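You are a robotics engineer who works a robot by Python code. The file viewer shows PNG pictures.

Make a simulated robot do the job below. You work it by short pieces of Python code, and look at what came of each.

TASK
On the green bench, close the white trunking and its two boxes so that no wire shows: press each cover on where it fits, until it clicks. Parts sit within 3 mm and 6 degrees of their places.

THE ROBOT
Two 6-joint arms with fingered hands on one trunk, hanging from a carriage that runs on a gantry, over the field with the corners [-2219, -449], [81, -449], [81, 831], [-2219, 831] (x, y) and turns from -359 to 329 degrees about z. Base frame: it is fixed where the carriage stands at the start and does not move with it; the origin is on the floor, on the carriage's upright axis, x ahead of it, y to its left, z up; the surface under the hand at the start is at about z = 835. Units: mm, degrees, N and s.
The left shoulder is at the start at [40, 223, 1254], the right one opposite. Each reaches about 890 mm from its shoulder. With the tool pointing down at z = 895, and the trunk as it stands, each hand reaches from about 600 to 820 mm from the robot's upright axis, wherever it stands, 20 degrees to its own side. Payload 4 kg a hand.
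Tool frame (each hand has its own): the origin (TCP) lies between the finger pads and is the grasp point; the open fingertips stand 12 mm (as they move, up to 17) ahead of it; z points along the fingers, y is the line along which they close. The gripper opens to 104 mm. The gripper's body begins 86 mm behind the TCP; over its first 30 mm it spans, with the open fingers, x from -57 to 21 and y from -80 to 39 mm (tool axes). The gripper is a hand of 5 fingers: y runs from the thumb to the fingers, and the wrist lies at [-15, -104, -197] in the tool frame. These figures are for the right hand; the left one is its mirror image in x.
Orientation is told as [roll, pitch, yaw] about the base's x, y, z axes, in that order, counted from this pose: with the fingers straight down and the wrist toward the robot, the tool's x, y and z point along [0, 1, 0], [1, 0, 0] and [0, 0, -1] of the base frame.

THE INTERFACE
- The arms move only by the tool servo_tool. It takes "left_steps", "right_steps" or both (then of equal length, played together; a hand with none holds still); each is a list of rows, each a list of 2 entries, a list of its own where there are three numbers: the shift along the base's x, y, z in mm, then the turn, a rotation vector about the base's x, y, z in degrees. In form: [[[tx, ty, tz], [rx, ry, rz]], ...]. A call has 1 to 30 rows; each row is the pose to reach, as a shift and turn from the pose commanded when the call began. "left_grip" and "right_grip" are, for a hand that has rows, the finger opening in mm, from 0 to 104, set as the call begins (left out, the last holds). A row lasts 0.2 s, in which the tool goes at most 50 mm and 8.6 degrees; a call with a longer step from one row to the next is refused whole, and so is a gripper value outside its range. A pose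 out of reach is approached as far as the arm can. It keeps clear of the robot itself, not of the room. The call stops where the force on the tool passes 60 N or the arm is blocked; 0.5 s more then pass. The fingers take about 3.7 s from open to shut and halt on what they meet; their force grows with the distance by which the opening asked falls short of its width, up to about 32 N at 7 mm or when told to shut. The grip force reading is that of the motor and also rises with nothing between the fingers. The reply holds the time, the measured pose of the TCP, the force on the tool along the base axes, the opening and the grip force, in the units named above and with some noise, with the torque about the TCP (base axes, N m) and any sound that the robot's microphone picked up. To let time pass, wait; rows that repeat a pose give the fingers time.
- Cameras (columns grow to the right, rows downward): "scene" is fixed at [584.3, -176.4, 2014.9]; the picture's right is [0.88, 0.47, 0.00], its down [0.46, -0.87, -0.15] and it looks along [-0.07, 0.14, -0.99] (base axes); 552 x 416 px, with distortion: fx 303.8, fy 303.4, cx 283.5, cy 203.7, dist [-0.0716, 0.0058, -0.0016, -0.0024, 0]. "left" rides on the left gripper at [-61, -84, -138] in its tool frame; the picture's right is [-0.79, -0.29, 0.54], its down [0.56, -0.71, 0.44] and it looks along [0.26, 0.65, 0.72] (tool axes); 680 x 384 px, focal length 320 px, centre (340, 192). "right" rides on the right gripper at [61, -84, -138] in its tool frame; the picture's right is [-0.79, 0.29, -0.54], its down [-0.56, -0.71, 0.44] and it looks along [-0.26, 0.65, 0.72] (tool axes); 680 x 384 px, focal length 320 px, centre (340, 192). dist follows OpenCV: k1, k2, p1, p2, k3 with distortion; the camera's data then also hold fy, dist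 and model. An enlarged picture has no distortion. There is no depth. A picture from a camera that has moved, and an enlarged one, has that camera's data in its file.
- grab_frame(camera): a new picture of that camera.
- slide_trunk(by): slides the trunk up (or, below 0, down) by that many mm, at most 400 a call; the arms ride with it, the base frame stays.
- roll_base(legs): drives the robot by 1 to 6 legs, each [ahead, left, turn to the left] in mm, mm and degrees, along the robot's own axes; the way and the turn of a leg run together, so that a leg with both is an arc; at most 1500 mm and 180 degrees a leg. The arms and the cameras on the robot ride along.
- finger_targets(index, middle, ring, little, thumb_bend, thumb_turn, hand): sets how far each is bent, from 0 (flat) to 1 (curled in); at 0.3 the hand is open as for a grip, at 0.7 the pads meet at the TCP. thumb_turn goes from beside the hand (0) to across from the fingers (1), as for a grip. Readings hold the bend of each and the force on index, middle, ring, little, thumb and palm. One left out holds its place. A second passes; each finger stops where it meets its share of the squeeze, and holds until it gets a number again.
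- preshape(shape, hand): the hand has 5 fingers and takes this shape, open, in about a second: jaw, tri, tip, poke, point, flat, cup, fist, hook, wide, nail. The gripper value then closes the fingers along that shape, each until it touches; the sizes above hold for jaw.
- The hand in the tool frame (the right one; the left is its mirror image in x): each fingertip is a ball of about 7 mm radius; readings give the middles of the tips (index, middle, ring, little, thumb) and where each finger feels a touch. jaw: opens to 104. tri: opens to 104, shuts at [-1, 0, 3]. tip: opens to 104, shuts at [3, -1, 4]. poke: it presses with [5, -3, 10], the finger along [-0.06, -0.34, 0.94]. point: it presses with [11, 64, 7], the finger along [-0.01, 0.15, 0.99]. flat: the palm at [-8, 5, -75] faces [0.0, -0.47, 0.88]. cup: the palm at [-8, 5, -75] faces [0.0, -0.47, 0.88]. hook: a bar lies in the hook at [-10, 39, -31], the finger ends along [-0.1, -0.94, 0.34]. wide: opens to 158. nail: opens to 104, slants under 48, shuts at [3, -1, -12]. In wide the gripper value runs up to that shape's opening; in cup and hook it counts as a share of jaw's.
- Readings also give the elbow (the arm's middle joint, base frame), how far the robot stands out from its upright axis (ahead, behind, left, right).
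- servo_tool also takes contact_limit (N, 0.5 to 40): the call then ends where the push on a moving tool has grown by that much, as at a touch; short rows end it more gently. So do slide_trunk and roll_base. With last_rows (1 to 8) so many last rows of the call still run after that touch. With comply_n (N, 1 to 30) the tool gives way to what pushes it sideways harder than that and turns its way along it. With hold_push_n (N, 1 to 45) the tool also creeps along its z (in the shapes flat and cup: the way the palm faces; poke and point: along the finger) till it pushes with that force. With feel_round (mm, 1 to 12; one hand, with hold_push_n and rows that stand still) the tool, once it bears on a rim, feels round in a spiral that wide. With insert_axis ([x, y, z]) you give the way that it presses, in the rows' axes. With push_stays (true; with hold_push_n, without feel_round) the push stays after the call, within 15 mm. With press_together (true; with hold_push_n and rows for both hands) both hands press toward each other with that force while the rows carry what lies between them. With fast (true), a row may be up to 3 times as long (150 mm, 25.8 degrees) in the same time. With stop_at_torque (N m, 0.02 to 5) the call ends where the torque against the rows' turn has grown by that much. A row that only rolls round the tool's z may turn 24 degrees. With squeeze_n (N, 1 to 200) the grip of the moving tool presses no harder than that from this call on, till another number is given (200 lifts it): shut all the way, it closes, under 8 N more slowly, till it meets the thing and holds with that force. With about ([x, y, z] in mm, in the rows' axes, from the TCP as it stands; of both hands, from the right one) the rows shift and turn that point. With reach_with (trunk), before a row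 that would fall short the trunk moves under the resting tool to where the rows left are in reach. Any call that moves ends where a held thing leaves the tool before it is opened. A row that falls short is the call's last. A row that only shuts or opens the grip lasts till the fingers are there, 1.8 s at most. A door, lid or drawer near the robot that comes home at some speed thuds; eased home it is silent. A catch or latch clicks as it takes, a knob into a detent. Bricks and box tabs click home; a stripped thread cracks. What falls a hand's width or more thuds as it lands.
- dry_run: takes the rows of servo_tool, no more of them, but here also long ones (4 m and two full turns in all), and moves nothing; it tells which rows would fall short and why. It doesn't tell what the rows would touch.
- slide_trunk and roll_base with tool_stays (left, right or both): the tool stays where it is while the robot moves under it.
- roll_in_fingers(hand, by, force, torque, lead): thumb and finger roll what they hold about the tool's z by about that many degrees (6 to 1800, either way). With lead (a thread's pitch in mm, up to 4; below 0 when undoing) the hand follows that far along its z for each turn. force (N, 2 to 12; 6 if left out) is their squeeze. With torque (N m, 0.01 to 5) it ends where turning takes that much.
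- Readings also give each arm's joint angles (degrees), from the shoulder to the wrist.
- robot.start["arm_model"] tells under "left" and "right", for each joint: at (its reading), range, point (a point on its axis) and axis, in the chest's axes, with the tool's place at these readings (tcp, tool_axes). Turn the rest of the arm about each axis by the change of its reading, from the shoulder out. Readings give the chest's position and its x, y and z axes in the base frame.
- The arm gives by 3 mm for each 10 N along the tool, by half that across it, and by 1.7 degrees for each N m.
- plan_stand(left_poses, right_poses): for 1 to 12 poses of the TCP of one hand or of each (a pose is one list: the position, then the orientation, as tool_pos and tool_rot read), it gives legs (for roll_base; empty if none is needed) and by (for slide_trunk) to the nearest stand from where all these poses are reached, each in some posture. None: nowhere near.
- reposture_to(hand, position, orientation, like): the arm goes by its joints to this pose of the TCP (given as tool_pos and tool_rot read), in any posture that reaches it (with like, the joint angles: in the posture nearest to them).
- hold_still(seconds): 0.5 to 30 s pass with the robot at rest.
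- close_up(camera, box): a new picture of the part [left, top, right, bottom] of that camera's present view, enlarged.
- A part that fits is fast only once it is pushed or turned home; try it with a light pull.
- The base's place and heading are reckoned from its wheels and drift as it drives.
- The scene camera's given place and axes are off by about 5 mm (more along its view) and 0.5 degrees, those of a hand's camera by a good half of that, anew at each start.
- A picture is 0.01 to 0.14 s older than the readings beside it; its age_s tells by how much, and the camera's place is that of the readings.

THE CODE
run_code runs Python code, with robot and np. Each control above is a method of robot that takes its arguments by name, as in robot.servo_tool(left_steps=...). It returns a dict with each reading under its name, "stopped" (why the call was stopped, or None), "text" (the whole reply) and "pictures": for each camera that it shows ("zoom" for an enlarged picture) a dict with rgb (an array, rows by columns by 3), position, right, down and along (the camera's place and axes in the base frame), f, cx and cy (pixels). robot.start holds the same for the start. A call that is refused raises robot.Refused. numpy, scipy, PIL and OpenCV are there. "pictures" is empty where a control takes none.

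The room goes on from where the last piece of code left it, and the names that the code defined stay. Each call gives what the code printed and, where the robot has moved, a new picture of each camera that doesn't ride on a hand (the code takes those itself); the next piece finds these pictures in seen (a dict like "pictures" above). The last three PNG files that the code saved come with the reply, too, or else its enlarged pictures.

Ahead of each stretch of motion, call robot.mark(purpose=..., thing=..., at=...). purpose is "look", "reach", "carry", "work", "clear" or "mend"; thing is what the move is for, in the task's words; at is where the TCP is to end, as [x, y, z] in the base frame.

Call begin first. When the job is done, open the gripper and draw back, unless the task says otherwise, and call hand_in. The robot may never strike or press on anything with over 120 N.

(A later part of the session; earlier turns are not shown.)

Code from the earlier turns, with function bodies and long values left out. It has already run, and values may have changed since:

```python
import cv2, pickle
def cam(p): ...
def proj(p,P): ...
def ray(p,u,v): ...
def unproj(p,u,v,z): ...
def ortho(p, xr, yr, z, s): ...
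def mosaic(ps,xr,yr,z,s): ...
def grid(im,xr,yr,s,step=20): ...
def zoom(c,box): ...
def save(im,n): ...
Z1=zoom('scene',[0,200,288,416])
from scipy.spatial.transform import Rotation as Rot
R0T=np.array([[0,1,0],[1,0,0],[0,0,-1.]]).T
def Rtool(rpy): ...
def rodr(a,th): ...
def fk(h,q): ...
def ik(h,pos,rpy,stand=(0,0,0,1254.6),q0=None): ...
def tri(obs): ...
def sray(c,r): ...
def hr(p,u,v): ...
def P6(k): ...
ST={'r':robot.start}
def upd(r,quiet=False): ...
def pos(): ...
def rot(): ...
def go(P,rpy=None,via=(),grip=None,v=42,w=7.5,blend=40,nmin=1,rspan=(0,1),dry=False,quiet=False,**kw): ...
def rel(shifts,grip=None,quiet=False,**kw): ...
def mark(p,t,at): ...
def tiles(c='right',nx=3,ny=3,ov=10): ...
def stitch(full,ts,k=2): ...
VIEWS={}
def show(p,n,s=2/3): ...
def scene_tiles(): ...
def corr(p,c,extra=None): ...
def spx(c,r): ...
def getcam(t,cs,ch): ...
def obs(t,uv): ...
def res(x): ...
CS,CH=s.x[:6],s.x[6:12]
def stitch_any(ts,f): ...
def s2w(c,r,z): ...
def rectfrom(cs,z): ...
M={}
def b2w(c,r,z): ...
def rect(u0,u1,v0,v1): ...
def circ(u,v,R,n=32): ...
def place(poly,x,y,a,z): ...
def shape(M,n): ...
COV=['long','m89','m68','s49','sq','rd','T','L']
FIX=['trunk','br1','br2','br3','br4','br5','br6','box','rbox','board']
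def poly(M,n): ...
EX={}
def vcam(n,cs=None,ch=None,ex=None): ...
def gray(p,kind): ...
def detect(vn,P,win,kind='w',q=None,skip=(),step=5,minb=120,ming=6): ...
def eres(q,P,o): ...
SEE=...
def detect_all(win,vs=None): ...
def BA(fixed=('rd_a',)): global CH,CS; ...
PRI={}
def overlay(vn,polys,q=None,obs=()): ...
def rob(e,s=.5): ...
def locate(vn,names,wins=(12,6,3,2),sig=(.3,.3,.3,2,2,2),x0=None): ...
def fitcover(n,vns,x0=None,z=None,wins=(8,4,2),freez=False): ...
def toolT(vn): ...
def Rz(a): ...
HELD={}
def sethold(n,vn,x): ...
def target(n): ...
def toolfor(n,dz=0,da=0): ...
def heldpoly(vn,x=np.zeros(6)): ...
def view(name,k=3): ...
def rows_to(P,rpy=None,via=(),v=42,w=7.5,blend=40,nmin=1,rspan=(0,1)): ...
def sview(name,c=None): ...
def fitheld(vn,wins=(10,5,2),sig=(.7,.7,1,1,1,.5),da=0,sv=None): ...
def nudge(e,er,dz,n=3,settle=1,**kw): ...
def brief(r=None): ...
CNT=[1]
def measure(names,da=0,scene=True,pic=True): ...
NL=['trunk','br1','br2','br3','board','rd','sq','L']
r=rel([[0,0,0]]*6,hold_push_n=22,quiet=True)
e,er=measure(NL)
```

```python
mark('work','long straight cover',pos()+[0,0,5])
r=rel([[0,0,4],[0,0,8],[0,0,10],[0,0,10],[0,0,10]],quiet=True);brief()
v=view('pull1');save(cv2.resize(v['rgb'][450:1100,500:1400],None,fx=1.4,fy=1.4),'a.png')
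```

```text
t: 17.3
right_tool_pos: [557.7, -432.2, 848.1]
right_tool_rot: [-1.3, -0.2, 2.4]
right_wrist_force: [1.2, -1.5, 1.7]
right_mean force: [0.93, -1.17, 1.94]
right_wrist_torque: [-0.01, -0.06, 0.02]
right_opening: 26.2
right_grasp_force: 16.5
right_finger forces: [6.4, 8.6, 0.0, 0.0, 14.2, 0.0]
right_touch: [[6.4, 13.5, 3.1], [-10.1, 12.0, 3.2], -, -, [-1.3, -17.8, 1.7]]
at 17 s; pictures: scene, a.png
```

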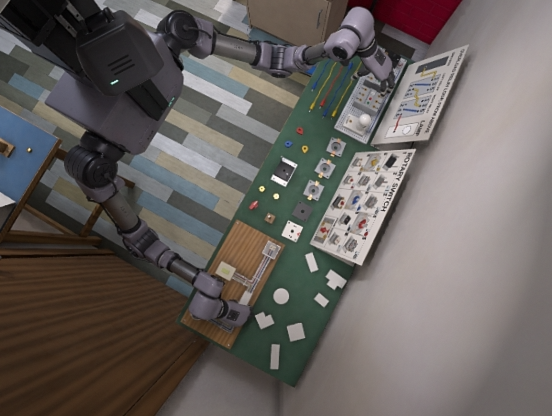

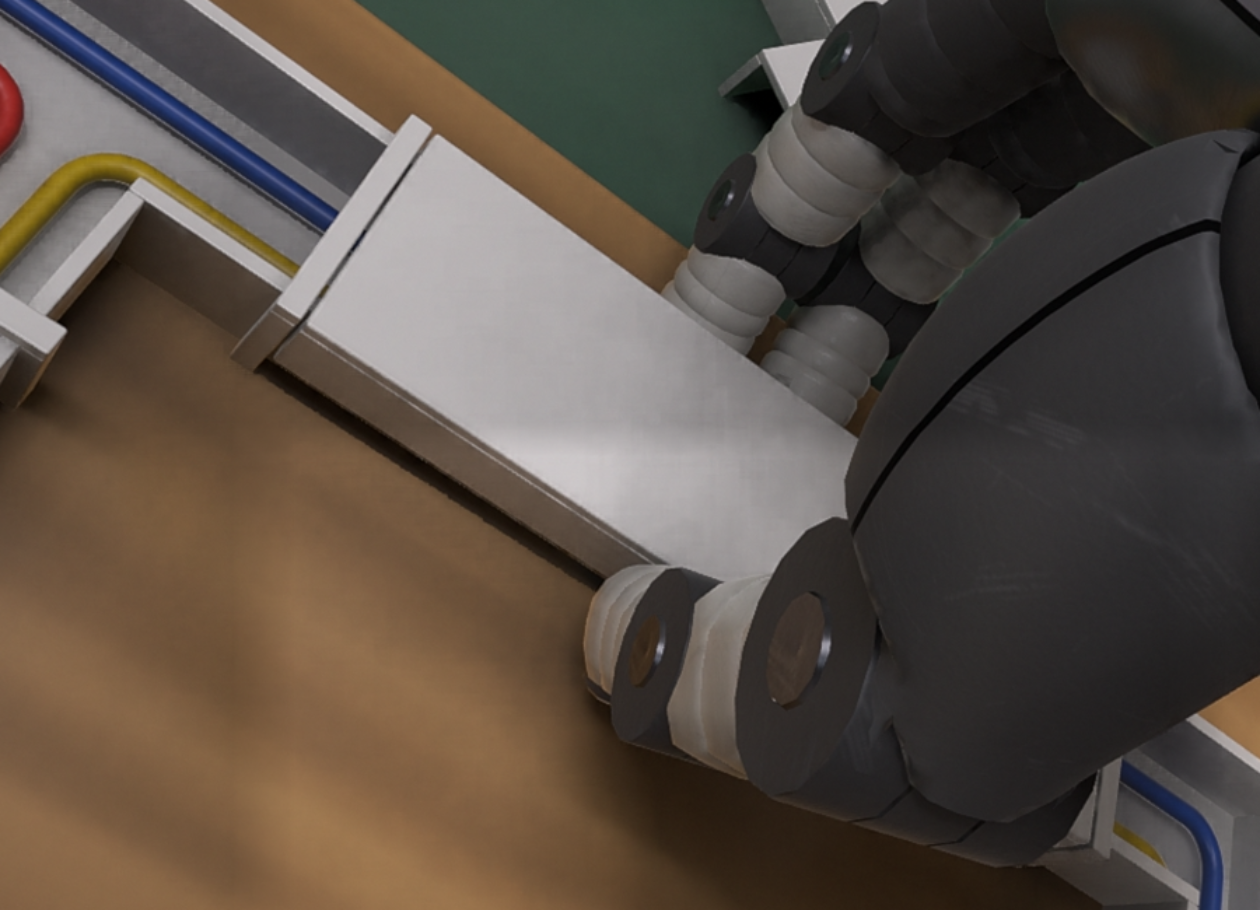

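```python
r=rel([[0,0,1.5],[0,0,3],[0,0,3.5],[0,0,3.5],[0,0,3.5]],quiet=True);brief()
v=view('pull1');save(cv2.resize(v['rgb'][450:1100,500:1400],None,fx=1.4,fy=1.4),'a.png')
```

```text
t: 18.4
right_tool_pos: [555.2, -431.5, 849.7]
right_tool_rot: [-1.2, -0.1, 2.4]
right_wrist_force: [1.3, -1.4, -1.9]
right_mean force: [2.5, -1.22, -1.17]
right_wrist_torque: [-0.04, -0.1, 0.02]
right_opening: 25.7
right_grasp_force: 16.2
right_finger forces: [6.5, 8.9, 0.1, 0.1, 13.4, 0.0]
right_touch: [[6.4, 12.5, 2.7], [-10.1, 13.4, 3.1], -, -, [0.1, -18.0, 1.8]]
at 18 s; pictures: scene, a.png
```

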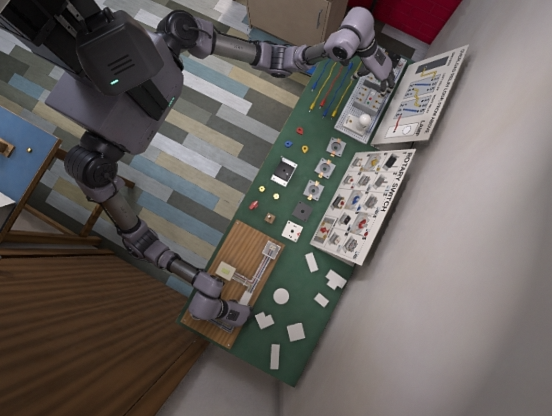

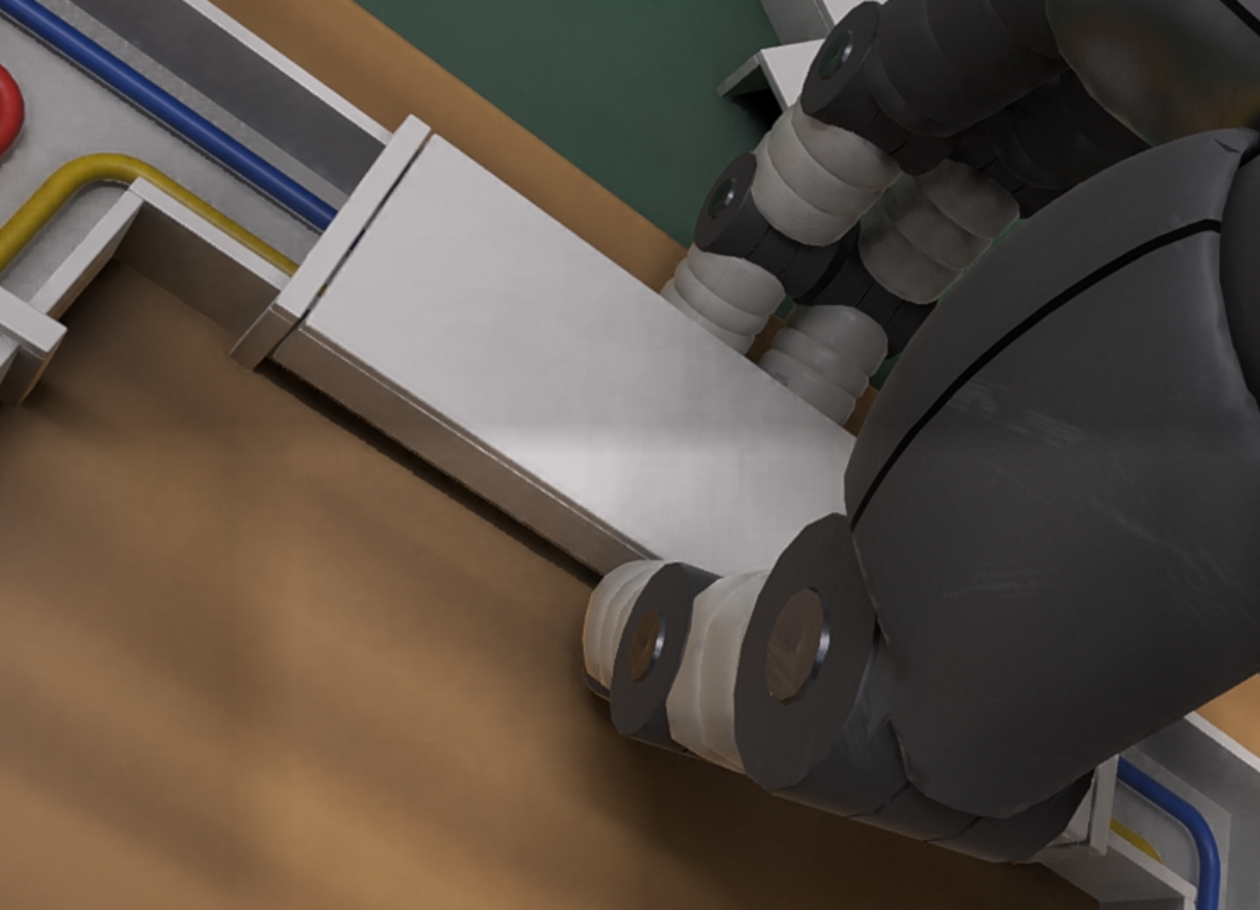

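```python
qz=corr(Z1,CS)
print('door floor line',unproj(qz,510/2,203/2,0),unproj(qz,715/2,287/2,0),'frame',unproj(qz,470/2,176/2,0))
for uv in((1070,660),(1068,820),(830,508),(590,830),(790,480),(470,830)):
    d=ray(qz,uv[0]/2,uv[1]/2);o=qz['position'];print(uv,'at x=872:',o+d*(872-o[0])/d[0],' at y=-735:',o+d*(-735-o[1])/d[1])
q1=vcam('s1');q2=vcam('pre_long')
print('poster foot',tri([hr(q1,864,233),hr(q2,398*1.5,320*1.5)]),'back foot',tri([hr(q1,1126,371),hr(q2,612*1.5,123*1.5)]))
for q,uv in((q1,(1176,364)),(q2,(628*1.5,0))):
    d=ray(q,*uv);o=q['position'];print(o+d*(-103-o[1])/d[1])
print('bench corner',unproj(q1,778,1119,824))
for z in(1255,1290,1320,1350):
    print(z)
    for k_,(p,yw) in {'m68_pick':([719,-175,832],46.6),'m68_put':([496,-531,852],92.5),'m68_up':([520,-500,890],90),'L_pick':([671,-433,833],-37.6),'L_put':([555,-501,856],2),'rd_pick':([668,-336,832],-10),'rd_put':([422,-529,868],-10),'rd_up':([430,-529,900],-10),'rd_put20':([422,-529,868],20),'rd_up20':([430,-529,900],20),'rd_put45':([422,-529,868],45),'rd_up45':([430,-529,900],45)}.items():
        q,e,pts,mg=ik('right',p,[0,0,yw],(-.7,.8,0,z),q0=[20,30,0,80,20,-70,-yw*.7]);print('  ',k_,q,round(e,1),round(mg),pts[3])
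```

```text
door floor line [-333.49 -733.36    0.  ] [  87.11 -685.87    0.  ] frame [-427.33 -726.01    0.  ]
(1070, 660) at x=872: [ 872.   -741.58  541.79]  at y=-735: [ 868.62 -735.    559.1 ]
(1068, 820) at x=872: [ 872.   -741.27  883.58]  at y=-735: [ 868.78 -735.    896.28]
(830, 508) at x=872: [ 872.   1768.04 7303.39]  at y=-735: [ 499.97 -735.    513.56]
(590, 830) at x=872: [ 872.   1698.42 4740.95]  at y=-735: [ 496.9  -735.   1218.13]
(790, 480) at x=872: [ 872.    893.19 4961.45]  at y=-735: [ 432.36 -735.    497.34]
(470, 830) at x=872: [ 872.    903.87 3489.85]  at y=-735: [ 433.84 -735.   1270.05]
poster foot (array([ 672.79, -107.27,  826.88]), [0.2, 0.2]) back foot (array([ 865.81, -106.65,  823.59]), [0.3, 0.3])
[ 838.25 -103.   1035.09]
[ 765.77 -103.    932.16]
bench corner [ 873.21 -613.98  824.  ]
1255
   m68_pick [ 60.15  -1.42   0.    26.1   28.38 -61.67 -53.71] 0.0 22 [ 352.69 -213.71 1110.02]
   m68_put [  53.71   35.87    0.     30.1    52.49 -108.59 -117.73] 0.0 6 [ 281.93 -423.84 1114.37]
   m68_up [  48.83   35.39    0.     47.27   59.59 -112.79 -102.54] 0.0 2 [ 270.36 -421.49 1093.14]
   L_pick [ 39.82  10.58   0.    54.13 -12.45 -63.2   35.6 ] 0.0 34 [ 279.13 -285.39 1014.6 ]
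   L_put [ 16.91  37.09   0.    87.19  39.04 -67.74  -3.92] 0.0 47 [ 148.09 -429.71 1001.21]
   rd_pick [ 34.45   5.63   0.    67.33  -0.42 -65.22   8.4 ] 0.0 29 [ 257.95 -255.99  989.75]
   rd_put [-35.34  81.27   0.   110.34  31.97 -34.14  59.39] 5.6 31 [  33.78 -562.3  1194.92]
   rd_up [-28.51  81.36   0.   112.18  39.8  -41.6   52.92] 14.9 32 [  41.22 -562.38 1195.15]
   rd_put20 [-32.74  89.31   0.   104.28  86.68 -22.37  -8.41] 5.2 33 [  62.53 -566.25 1235.2 ]
   rd_up20 [-27.01  90.34   0.   103.91  91.52 -28.88 -10.75] 12.6 39 [  67.18 -566.27 1243.09]
   rd_put45 [ -8.79  71.96   0.    93.87  99.9  -56.39 -51.75] 0.0 50 [  52.92 -549.37 1145.09]
   rd_up45 [ -8.05  76.25   0.    95.33 103.11 -56.41 -49.71] 0.0 49 [  57.8  -556.43 1169.83]
1290
   m68_pick [ 62.16  -1.44   0.    15.86  30.84 -53.11 -58.57] 7.3 14 [ 357.58 -213.59 1156.09]
   m68_put [  56.18   34.36    0.     20.15   48.68 -101.69 -123.87] 6.2 13 [ 292.09 -416.43 1157.04]
   m68_up [  51.06   33.49    0.     37.54   55.   -108.05 -109.3 ] 0.0 7 [ 281.52 -412.06 1133.19]
   L_pick [ 40.06  10.1    0.    47.07 -13.91 -56.61  37.71] 0.0 33 [ 280.47 -282.54 1050.21]
   L_put [ 16.49  34.61   0.    82.6   37.82 -63.59  -6.88] 0.0 51 [ 148.67 -417.67 1027.06]
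   rd_pick [ 34.     5.34   0.    61.62  -0.78 -59.05   8.65] 0.0 28 [ 255.94 -254.26 1022.9 ]
   rd_put [-23.95  63.69   0.   107.73  35.03 -43.1   38.94] 0.0 36 [   5.05 -530.65 1138.36]
   rd_up [-29.56  75.33   0.   110.17  35.73 -38.4   50.28] 0.0 34 [  22.63 -555.06 1199.27]
   rd_put20 [-21.06  71.18   0.   101.53  76.11 -36.65 -13.86] 0.0 42 [  27.65 -547.89 1175.57]
   rd_up20 [-26.28  81.94   0.   104.    81.42 -29.7   -9.01] 0.0 40 [  45.08 -562.88 1233.38]
   rd_put45 [ -5.44  64.2    0.    90.07  93.56 -60.04 -54.25] 0.0 54 [  55.23 -531.98 1138.05]
   rd_up45 [ -4.86  68.12   0.    92.28  96.08 -60.28 -51.41] 0.0 52 [  58.57 -541.49 1159.67]
1320
   m68_pick [ 59.56  -1.61   0.    15.89  31.54 -49.18 -60.23] 16.6 14 [ 351.15 -212.55 1171.81]
   m68_put [  53.45   33.67    0.     20.12   49.36  -97.77 -125.15] 13.7 17 [ 287.34 -412.99 1173.77]
   m68_up [  58.16   31.51    0.     19.98   48.24 -100.56 -118.81] 1.8 14 [ 304.46 -402.03 1190.94]
   L_pick [ 41.31   9.68   0.    38.97 -15.78 -50.02  40.09] 0.0 33 [ 285.94 -280.06 1085.21]
   L_put [ 16.63  32.53   0.    78.02  37.1  -59.87  -9.72] 0.0 55 [ 151.3  -407.25 1050.71]
   rd_pick [ 34.27   5.09   0.    55.59  -1.15 -53.3    8.91] 0.0 28 [ 257.3  -252.73 1053.83]
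   rd_put [-19.26  55.01   0.   103.76  33.97 -45.35  30.3 ] 0.0 40 [   2.77 -504.11 1123.78]
   rd_up [-20.55  61.31   0.   106.97  36.15 -45.86  35.45] 0.0 37 [   9.65 -524.04 1154.71]
   rd_put20 [-15.86  62.3    0.    97.52  72.45 -42.09 -19.43] 0.0 46 [  24.7  -526.84 1157.88]
   rd_up20 [-17.31  68.35   0.   100.47  74.96 -40.58 -15.08] 0.0 44 [  30.4  -542.01 1189.81]
   rd_put45 [ -2.93  58.6    0.    86.06  89.42 -62.12 -57.4 ] 0.0 53 [  60.34 -515.9  1139.44]
   rd_up45 [ -2.64  62.28   0.    88.91  91.52 -62.52 -54.02] 0.0 52 [  62.15 -526.8  1158.75]
1350
   m68_pick [ 57.01  -1.81   0.    15.91  32.33 -45.23 -61.95] 27.0 14 [ 344.23 -211.36 1188.12]
   m68_put [  50.82   32.9     0.     20.08   49.99  -93.71 -126.38] 22.0 18 [ 282.33 -409.12 1190.93]
   m68_up [  55.45   30.9     0.     19.96   48.87  -96.72 -120.18] 9.2 18 [ 299.63 -398.89 1207.47]
   L_pick [ 44.51   9.28   0.    26.82 -19.12 -41.44  43.92] 0.0 25 [ 298.91 -277.69 1129.02]
   L_put [ 17.29  30.52   0.    72.72  36.76 -55.98 -12.92] 0.0 54 [ 156.25 -396.98 1075.99]
   rd_pick [ 35.38   4.83   0.    48.06  -1.62 -46.87   9.22] 0.0 28 [ 262.47 -251.17 1087.97]
   rd_put [-16.12  48.69   0.    99.26  32.7  -45.24  24.  ] 0.0 45 [   5.3  -480.65 1123.39]
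   rd_up [-16.75  53.58   0.   102.94  34.53 -47.18  28.16] 0.0 41 [   9.38 -499.09 1145.69]
   rd_put20 [-12.23  55.76   0.    93.02  70.11 -44.75 -24.78] 0.0 51 [  27.87 -506.65 1154.39]
   rd_up20 [-13.12  60.56   0.    96.49  71.6  -44.63 -20.22] 0.0 48 [  30.36 -521.86 1178.45]
   rd_put45 [ -0.44  53.68   0.    81.31  86.05 -63.5  -61.24] 0.0 51 [  67.98 -499.44 1145.98]
   rd_up45 [ -0.49  57.13   0.    84.86  87.77 -64.07 -57.35] 0.0 51 [  67.94 -511.21 1163.02]
at 18 s; pictures: none, as the robot has not moved
```

```python
def camM(q): return np.stack([q['right'],q['down'],q['along']],1)
p=VIEWS['pre_long'];q=corr(p,np.zeros(6));R=Rtool(p['tr']);MOUNT=(R.T@camM(q),R.T@(q['position']-p['tp']))
def toolT(vn):
    q=corr(VIEWS[vn],np.zeros(6),EX.get(vn));R=camM(q)@MOUNT[0].T;return R,q['position']-R@MOUNT[1]
def truepose(vn):
    R,t=toolT(vn);return t,Rot.from_matrix(R@R0T.T).as_euler('xyz',degrees=True)
for vn in('at_long2','at_long3','at_long4'): locate(vn,['m68','T','rd','box','board'])
for vn in('pre_long','at_long2','at_long3','at_long4','held_long','h1','h2','h3'): print(vn,*truepose(vn),VIEWS[vn]['tp'])
def gpose(n,along=0,across=1.5,z=833.0,da=0):
    a=M[n+'_a']+da;return place([(across,along)],M[n+'_x'],M[n+'_y'],a,z)[0],a
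G,a=gpose('m68',-8);print(G,a)
mark('clear','long straight cover',pos())
rel([[0,0,-1]],grip=42,quiet=True);brief()
P=G+[-2,-3,28]
mark('reach','70 mm straight cover',G)
via=[pos()+[0,0,65],P+[-20,-30,55]]
go(P,[0,0,a],via=via,dry=True,rspan=(.1,.85))
```

```text
at_long2 ex [-0.02 -0.09 -0.16 -0.23 -0.51 -1.38] n 379 inl 376 med 0.1 true tcp [ 635.07 -212.61  831.22] [0.28 0.21 5.24]
at_long3 ex [ 0.08  0.02 -0.    0.22  1.16 -0.02] n 400 inl 398 med 0.08 true tcp [ 630.32 -238.34  835.28] [-0.02 -0.08  1.5 ]
at_long4 ex [0.08 0.01 0.01 0.56 0.52 0.56] n 397 inl 396 med 0.09 true tcp [ 630.46 -238.48  832.46] [-0.02 -0.09  1.51]
pre_long [ 624.05 -207.41  906.21] [-0.18 -0.03  4.83] [ 624.6 -208.1  905.9]
at_long2 [ 634.26 -212.11  832.25] [0.36 0.21 5.33] [ 635.3 -212.1  832.6]
at_long3 [ 629.51 -237.86  834.61] [-0.04 -0.13  1.34] [ 630.1 -239.5  835.3]
at_long4 [ 629.71 -238.1   832.1 ] [-0.04 -0.08  1.35] [ 629.9 -239.   831.9]
held_long [ 629.89 -238.18  831.69] [-0.06 -0.04  1.36] [ 630.  -239.   831.5]
h1 [ 555.44 -433.54  872.08] [-0.1  -0.24  1.86] [ 556.4 -434.1  871.5]
h2 [ 554.24 -431.91  864.35] [-1.08 -0.09  2.38] [ 555.1 -432.4  863.6]
h3 [ 554.95 -431.49  853.03] [-1.1  -0.15  2.39] [ 555.8 -431.7  852.5]
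[ 718.6  -171.93  833.  ] 46.592472543769155
t: 19.1
right_tool_pos: [555.9, -431.1, 849.1]
right_tool_rot: [-1.2, -0.1, 2.4]
right_wrist_force: [0.0, -1.1, 0.1]
right_wrist_torque: [-0.03, -0.01, -0.01]
right_opening: 28.2
right_grasp_force: 0.1
right_finger forces: [0.7, 0.9, 0.0, 0.0, 0.5, 0.0]
right_touch: [[7.8, 14.6, 4.9], [-9.5, 13.4, 3.5], -, -, [-1.0, -17.5, 3.0]]
13 every row is in reach
right fingertips at the last pose, as now bent (base frame): [[725.0, -154.0, 858.0], [738.0, -166.0, 858.0], [732.0, -197.0, 928.0], [742.0, -210.0, 933.0], [697.0, -195.0, 858.0]]
at 19 s; pictures: scene
```

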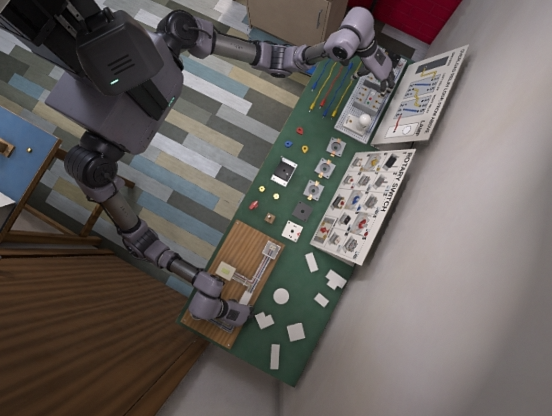

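```python
go(P,[0,0,a],via=via,rspan=(.1,.85),grip=44)
v=view('pre68');locate('pre68',['m68','T','s49','rd','sq']);print(truepose('pre68'))
x=fitcover('m68',['pre68'])
show(overlay('pre68',[poly(M,n) for n in COV[1:]]),'a.png')
sview('s4');save(VIEWS['s4']['rgb'][100:1050,50:1200],'b.png')
```

```text
t: 22.6
right_tool_pos: [716.0, -175.2, 861.0]
right_tool_rot: [0.0, -0.3, 46.5]
right_wrist_force: [-0.5, -0.5, -0.2]
right_wrist_torque: [0.0, -0.01, 0.0]
right_opening: 44.4
right_grasp_force: 0.1
right_bend: [0.53, 0.53, 0.95, 0.96, 0.52, 1.0]
right_finger forces: [0.0, 0.0, 0.1, 0.0, 0.1, 0.1]
right_fingertips: [[8.1, 29.0, 3.8], [-10.0, 29.9, 3.9], [-26.6, -7.1, -55.6], [-41.9, -9.5, -62.5], [0.1, -29.4, 3.5]]
right_joint angles: [55.0, -1.6, 0.0, 41.3, 26.2, -70.3, -48.5]
right_elbow: [339.3, -214.2, 1083.1]
right joints allow a turn about the tool's z of: [100.0, -10.0]
robot x, y, heading: [1.7, -0.7, 0.2]
stands out: [776.0, 94.0, 487.0, 312.0]
chest position: [-0.8, 0.8, 1254.6]
pre68 ex [ 0.47 -0.46  0.06 -0.11  2.39 -2.38] n 135 inl 130 med 0.1 true tcp [ 715.89 -172.81  858.62] [ 0.47 -0.76 46.56]
(array([ 715.52, -174.01,  859.66]), array([-0.02, -0.98, 46.47]))
m68 [ 712.33 -168.06   46.65  833.28] n 109 inl 95 med 0.06
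at 23 s; pictures: scene, a.png, b.png
```

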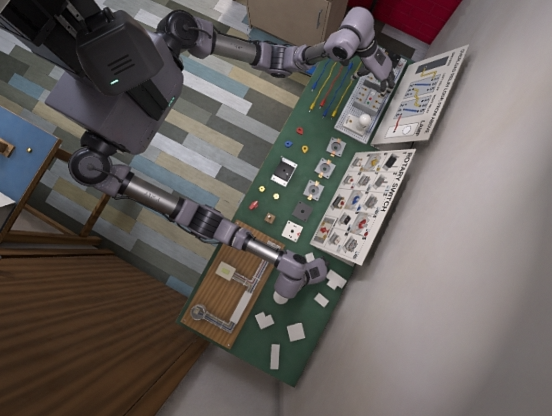

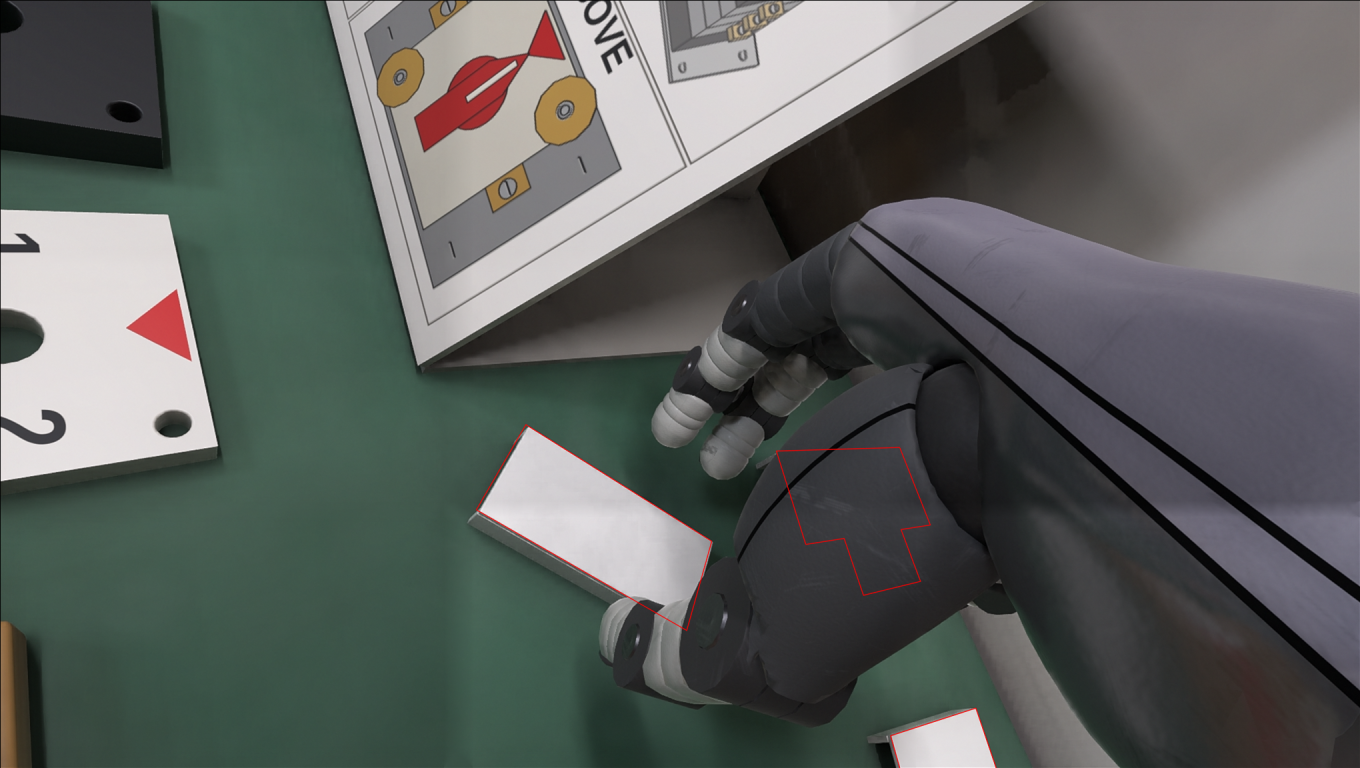

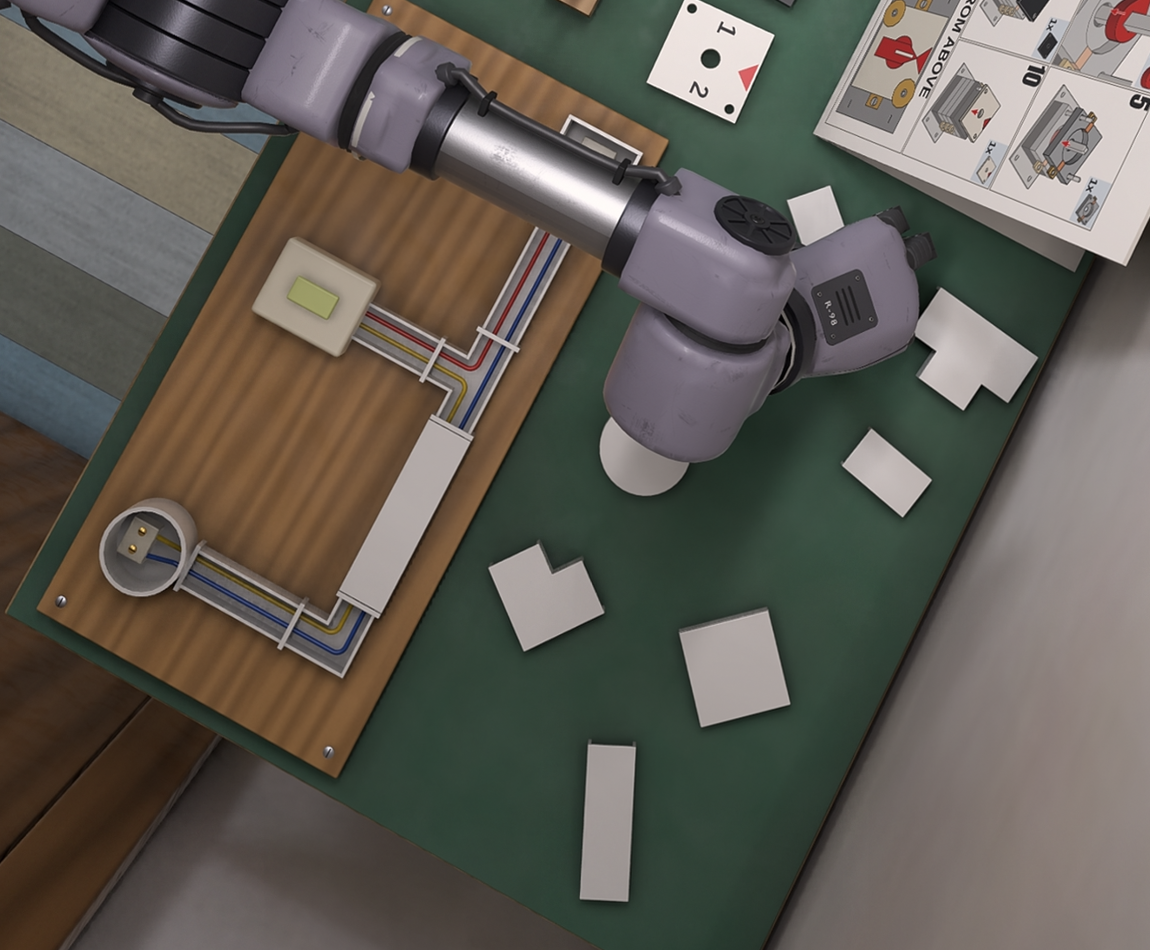

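```python
G=G+[0.5,-0.8,0]
go(G,[0,0,a],dry=True,v=14)
go(G,[0,0,a],v=14,quiet=True);brief()
v=view('at68');locate('at68',['m68','T','s49'],wins=(16,8,4,2));print(truepose('at68'))
show(overlay('at68',[poly(M,n) for n in COV[1:]]),'a.png')
```

```text
3 every row is in reach
right fingertips at the last pose, as now bent (base frame): [[733.0, -146.0, 829.0], [746.0, -159.0, 829.0], [733.0, -196.0, 890.0], [742.0, -209.0, 896.0], [698.0, -195.0, 831.0]]
t: 23.6
right_tool_pos: [719.6, -172.8, 834.3]
right_tool_rot: [-0.1, 0.1, 46.5]
right_wrist_force: [0.7, -0.5, 0.5]
right_wrist_torque: [0.03, 0.02, -0.02]
right_opening: 44.4
right_grasp_force: 0.1
right_finger forces: [0.1, 0.1, 0.1, 0.1, 0.0, 0.0]
at68 ex [ 0.14 -0.11 -0.03  0.21  1.11 -1.01] n 159 inl 155 med 0.08 true tcp [ 719.81 -171.69  833.29] [ 0.04 -0.01 46.47]
(array([ 719.56, -171.96,  833.67]), array([ 0.04, -0.12, 46.46]))
at 24 s; pictures: scene, a.png
```

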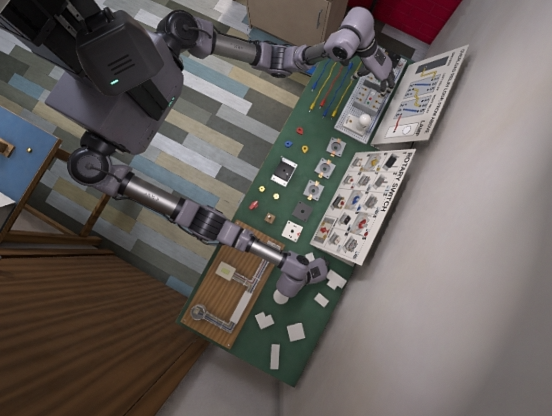

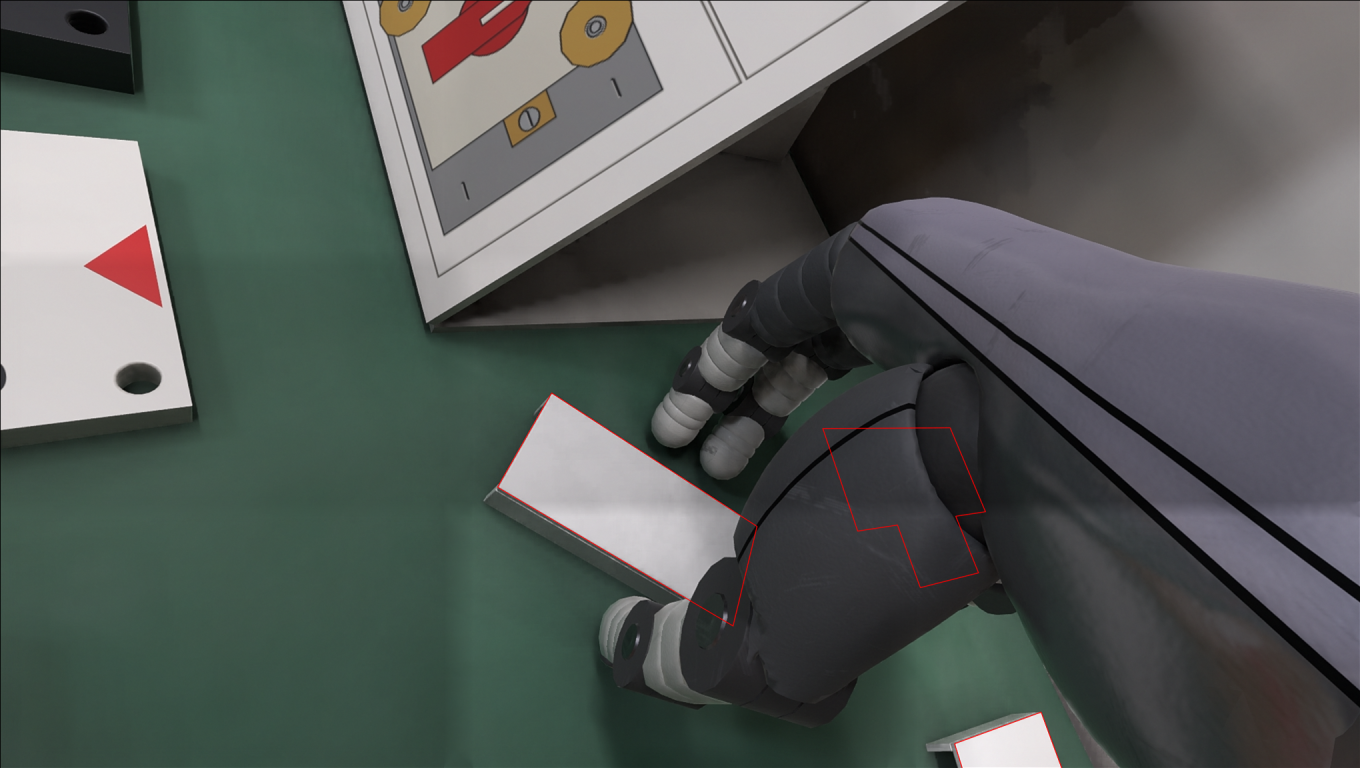

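```python
rel([[0,0,-1.2]]*3,grip=0,squeeze_n=18,quiet=True);brief()
v=view('held68');locate('held68',['s49'],x0=EX['at68'],sig=(.15,.15,.15,1,1,1));print(truepose('held68'))
x=fitcover('m68',['held68'],wins=(20,10,4,2),freez=True)
sethold('m68','held68',x)
save(cv2.resize(overlay('held68',[heldpoly('held68')[0]])[450:1100,500:1400],None,fx=1.4,fy=1.4),'a.png')
P,rpy=toolfor('m68',15);P=P+[.5,-.6,0];print(P,rpy)
via=[pos()+[-5,-8,58],P+[10,10,22]]
go(P,rpy,via=via,v=38,rspan=(.12,.92),dry=True)
```

```text
t: 24.7
right_tool_pos: [719.7, -174.3, 832.9]
right_tool_rot: [-0.1, 0.1, 46.4]
right_wrist_force: [0.0, -0.4, 0.0]
right_mean force: [-0.17, 0.01, 0.2]
right_wrist_torque: [-0.01, 0.03, -0.01]
right_opening: 26.7
right_grasp_force: 6.7
right_finger forces: [0.5, 0.5, 0.0, 0.0, 0.9, 0.0]
right_touch: [[5.9, 12.2, 4.4], [-9.1, 12.5, 3.5], -, -, [-0.6, -18.0, 3.1]]
held68 ex [-0.01 -0.08  0.01 -0.82  1.13 -0.49] n 58 inl 57 med 0.04 true tcp [ 718.88 -173.17  832.41] [-0.11  0.02 46.41]
(array([ 718.8 , -172.41,  832.87]), array([-0.04,  0.09, 46.48]))
m68 [ 710.78 -168.61   45.21  832.75] n 92 inl 89 med 0.09
in tool [ 8.43 -2.77  0.11]
[ 494.01 -527.01  869.65] [-0.04  0.09 91.35]
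16 every row is in reach
right fingertips at the last pose, as now bent (base frame): [[485.0, -507.0, 865.0], [502.0, -506.0, 865.0], [519.0, -532.0, 925.0], [535.0, -534.0, 931.0], [494.0, -550.0, 866.0]]
at 25 s; pictures: scene, a.png
```

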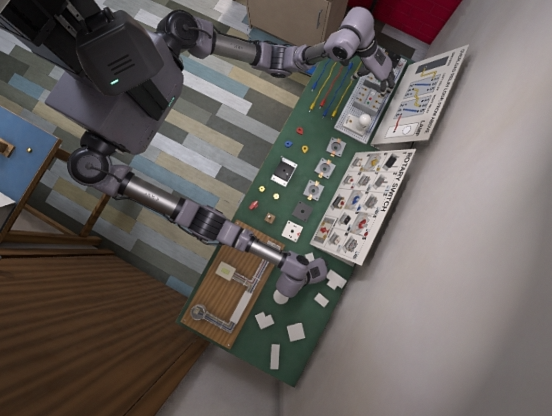

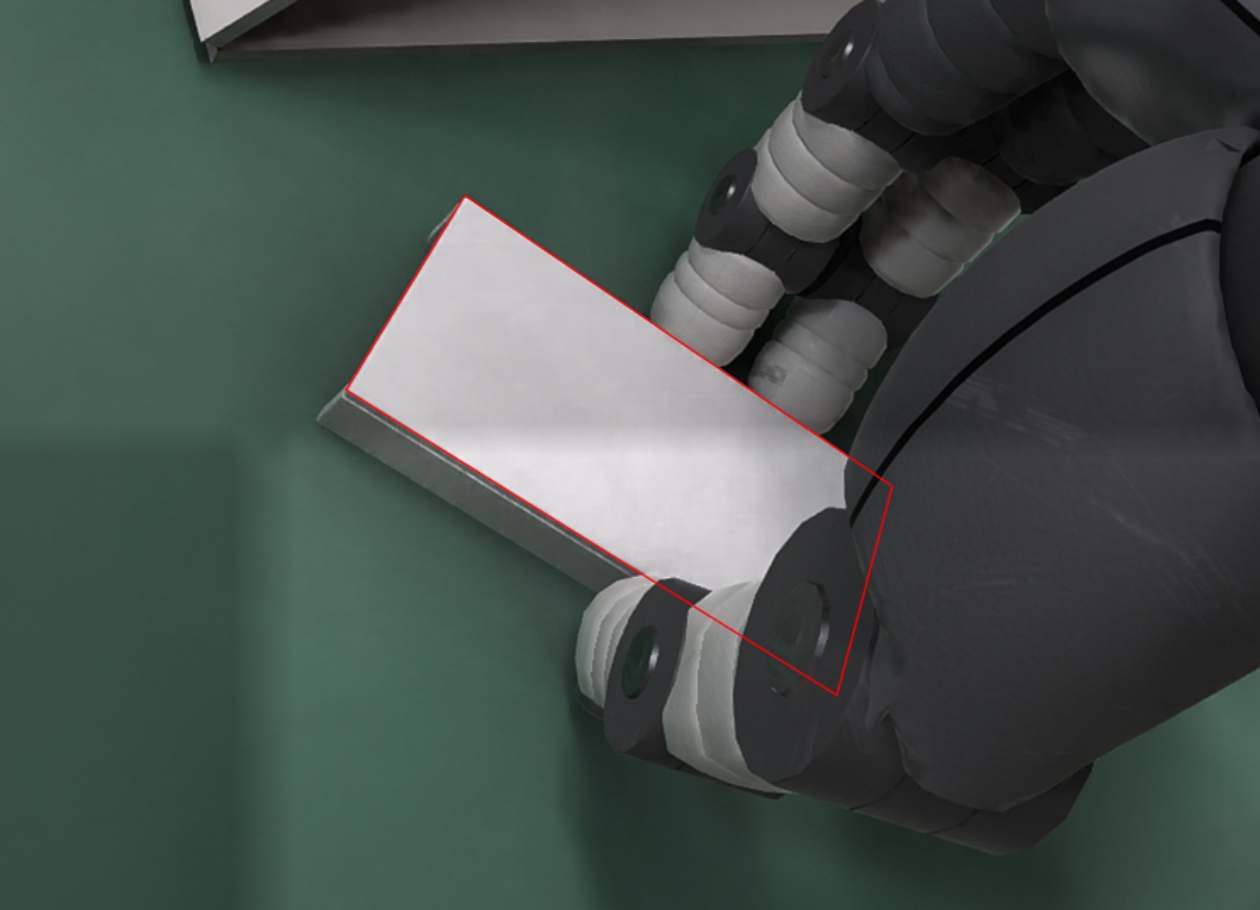

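```python
upd(robot.hold_still(seconds=0.5),True);brief()
assert ST['r']['right_grasp_force']>12
v=view('held68');locate('held68',['s49'],x0=EX['at68'],sig=(.15,.15,.15,1,1,1))
x=fitcover('m68',['held68'],x0=x[:3],wins=(10,4,2),freez=True);sethold('m68','held68',x)
P,rpy=toolfor('m68',15);P=P+[.5,-.6,0];print(P,rpy)
via=[pos()+[-5,-8,58],P+[10,10,22]]
mark('carry','70 mm straight cover',toolfor('m68')[0])
go(P,rpy,via=via,v=38,rspan=(.12,.92))
N68=['trunk','br1','br2','br3','br4','br5','br6','rbox','board','box']
e,er=measure(N68)
show(overlay(ST['vn'],[poly(M,n) for n in FIX]),'b.png');save(overlay('s'+ST['vn'],[heldpoly(ST['vn'])[0]]),'c.png')
```

```text
t: 25.2
right_tool_pos: [719.6, -174.3, 832.6]
right_tool_rot: [-0.1, 0.1, 46.4]
right_wrist_force: [-0.4, 0.8, 0.8]
right_mean force: [0.03, -0.28, -0.19]
right_wrist_torque: [0.01, -0.03, 0.0]
right_opening: 24.8
right_grasp_force: 18.8
right_finger forces: [7.1, 8.5, 0.0, 0.1, 15.5, 0.0]
right_touch: [[7.0, 14.2, 4.3], [-9.6, 14.5, 4.1], -, -, [0.2, -16.1, 3.1]]
held68 ex [-0.   -0.08  0.02 -0.83  1.07 -0.52] n 58 inl 57 med 0.05 true tcp [ 718.77 -173.23  832.08] [-0.1   0.02 46.42]
m68 [ 712.28 -167.07   44.03  831.59] n 81 inl 80 med 0.06
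in tool [ 8.35 -0.46  1.02]
[ 493.96 -529.14  870.56] [-0.02  0.1  92.54]
t: 28.6
right_tool_pos: [494.5, -525.3, 869.3]
right_tool_rot: [-0.1, -0.1, 92.5]
right_wrist_force: [1.0, -1.1, -0.3]
right_wrist_torque: [0.0, -0.01, -0.01]
right_opening: 23.5
right_grasp_force: 17.8
right_bend: [0.62, 0.62, 1.0, 1.0, 0.59, 1.0]
right_finger forces: [7.3, 8.9, 0.0, 0.1, 16.4, 0.0]
right_fingertips: [[7.1, 18.0, 4.2], [-9.8, 18.0, 4.3], [-27.4, -4.6, -65.3], [-43.1, -6.4, -71.8], [0.0, -21.2, 3.8]]
right_touch: [[7.2, 14.1, 3.8], [-9.4, 13.2, 4.2], -, -, [-0.7, -16.1, 3.1]]
right_joint angles: [47.4, 37.6, 0.0, 43.6, 59.4, -112.5, -109.8]
right_elbow: [261.6, -434.0, 1095.1]
right joints allow a turn about the tool's z of: [220.0, -10.0]
robot x, y, heading: [1.7, -0.7, 0.2]
stands out: [668.0, 94.0, 487.0, 685.0]
chest position: [-0.7, 0.8, 1254.6]
h5 ex [-0.04 -0.02 -0.07 -0.41  0.98 -0.42] n 359 inl 345 med 0.18 true tcp [ 494.09 -524.32  868.88] [-0.14 -0.12 92.43]
held change [-0.83  0.67  0.65 -0.17 -0.84 -0.5 ] inl [(76, 82), (14, 14)] | cover minus target [ 0.48  2.15 14.25] rot [-0.59 -1.05  0.59]
at 29 s; pictures: scene, a.png, b.png, c.png
```

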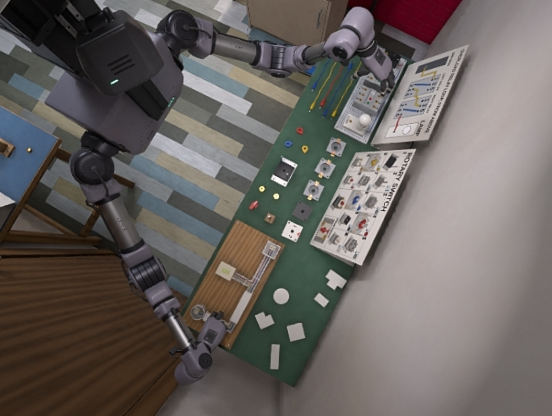

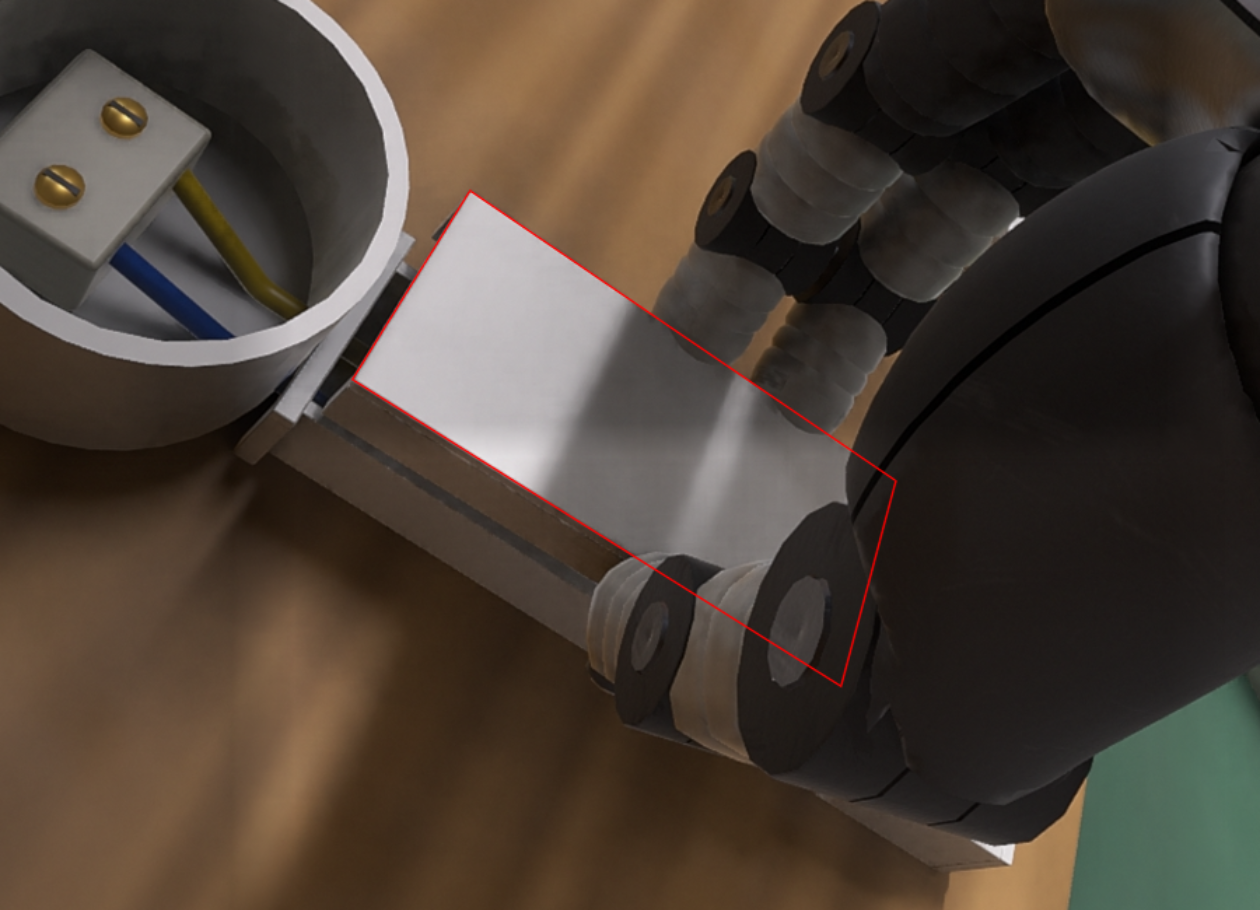

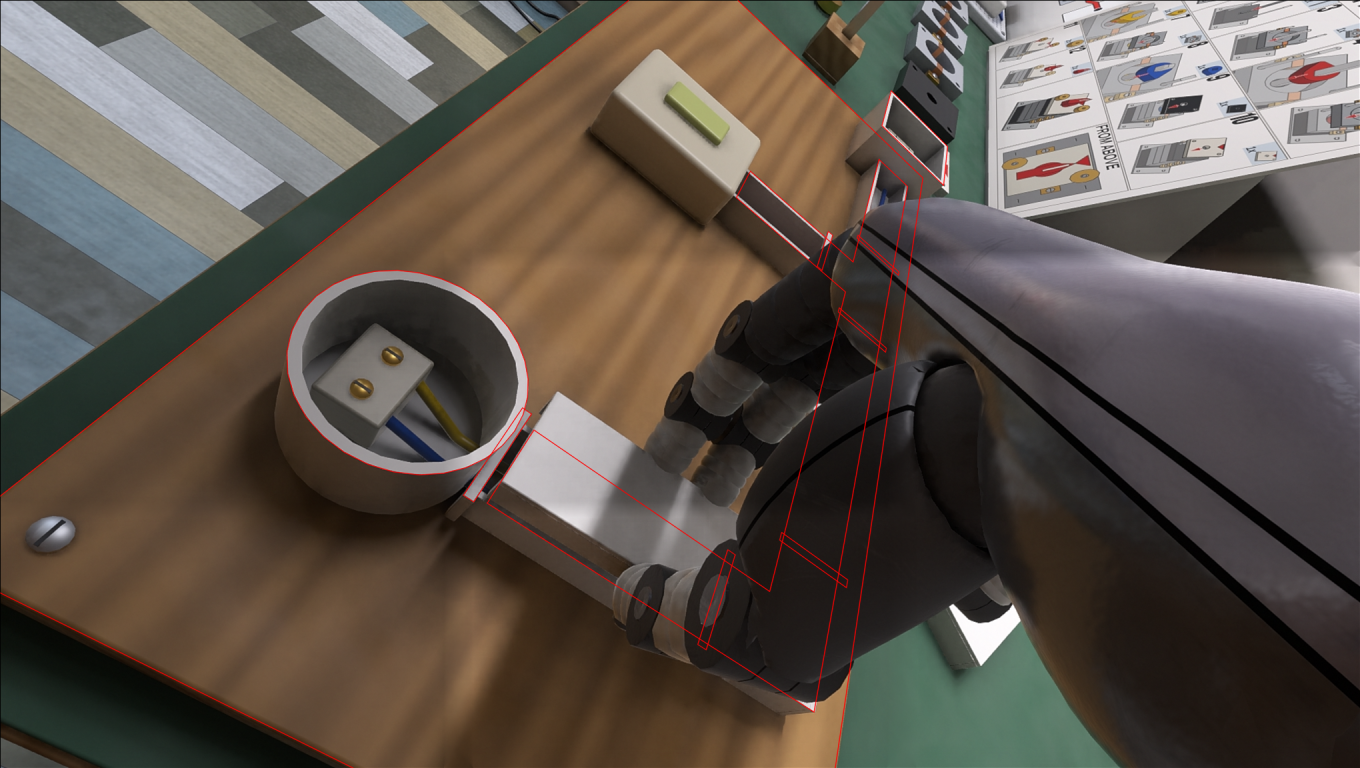

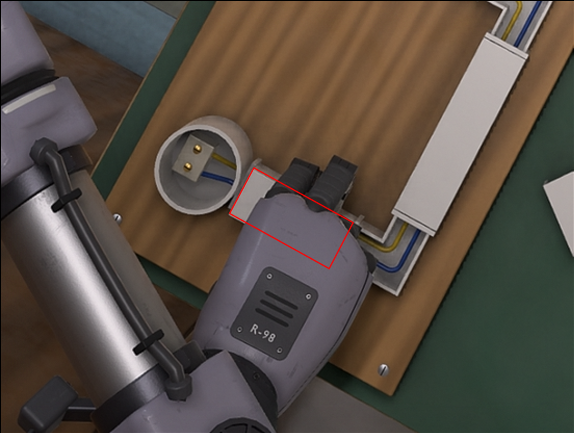

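```python
SEE['h5']=['trunk','br6','rbox','board','box'];VIEWS['h5']['sig']=np.array([.1,.1,.1,.8,.8,.8])
PRI.update(zs=(833.29,.05),bx=(552.48,.05),by=(-348.15,.05))
for win in(3,2): detect_all(win,['h5']);BA()
print({k:round(float(M[k]),2) for k in('ba','zt','zbr','zbox','vL','urd','ubr','Rbox','db','m68_L')},EX['h5'])
e,er=fitheld('h5',sv='sh5')
nudge(e,er*[.7,.7,.8],10.5,quiet=True);brief()
e,er=measure(N68)
```

```text
n 4543 med 0.07844250027387924 CS [-0.34  0.42 -0.16 -1.44 -1.82 -9.59] CH [-0.1  -0.01  0.22  0.09 -0.34 -0.33]
n 4544 med 0.07898064664793315 CS [-0.34  0.42 -0.16 -1.37 -1.97 -9.54] CH [-0.1  -0.01  0.22  0.08 -0.34 -0.33]
{'ba': 0.12, 'zt': 852.49, 'zbr': 854.53, 'zbox': 867.52, 'vL': -181.23, 'urd': -132.2, 'ubr': -104.63, 'Rbox': 26.71, 'db': 30.55, 'm68_L': 69.88} [-0.03  0.02 -0.04 -0.26  0.71 -0.33]
held change [-0.35  0.65 -0.19  0.1  -0.6  -1.07] inl [(77, 79), (30, 34)] | cover minus target [ 0.42  1.41 15.42] rot [-1.21 -1.37  0.38]
t: 29.5
right_tool_pos: [492.6, -529.9, 865.8]
right_tool_rot: [0.6, -0.7, 92.5]
right_wrist_force: [-0.4, -0.1, 0.3]
right_wrist_torque: [0.0, 0.0, -0.01]
right_opening: 23.5
right_grasp_force: 18.2
right_finger forces: [7.3, 8.9, 0.0, 0.1, 16.2, 0.1]
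right_touch: [[7.5, 13.4, 3.6], [-10.2, 12.8, 4.3], -, -, [-1.1, -16.2, 2.6]]
h6 ex [-0.02 -0.03  0.01 -0.21  0.2  -0.77] n 352 inl 332 med 0.2 true tcp [ 492.39 -529.7   865.03] [ 0.58 -0.73 92.51]
held change [ 0.16 -0.06  0.13 -0.05  0.12  0.19] inl [(79, 82), (27, 30)] | cover minus target [-1.15 -0.66 12.5 ] rot [-0.41 -0.36  0.51]
at 30 s; pictures: scene, a.png
```

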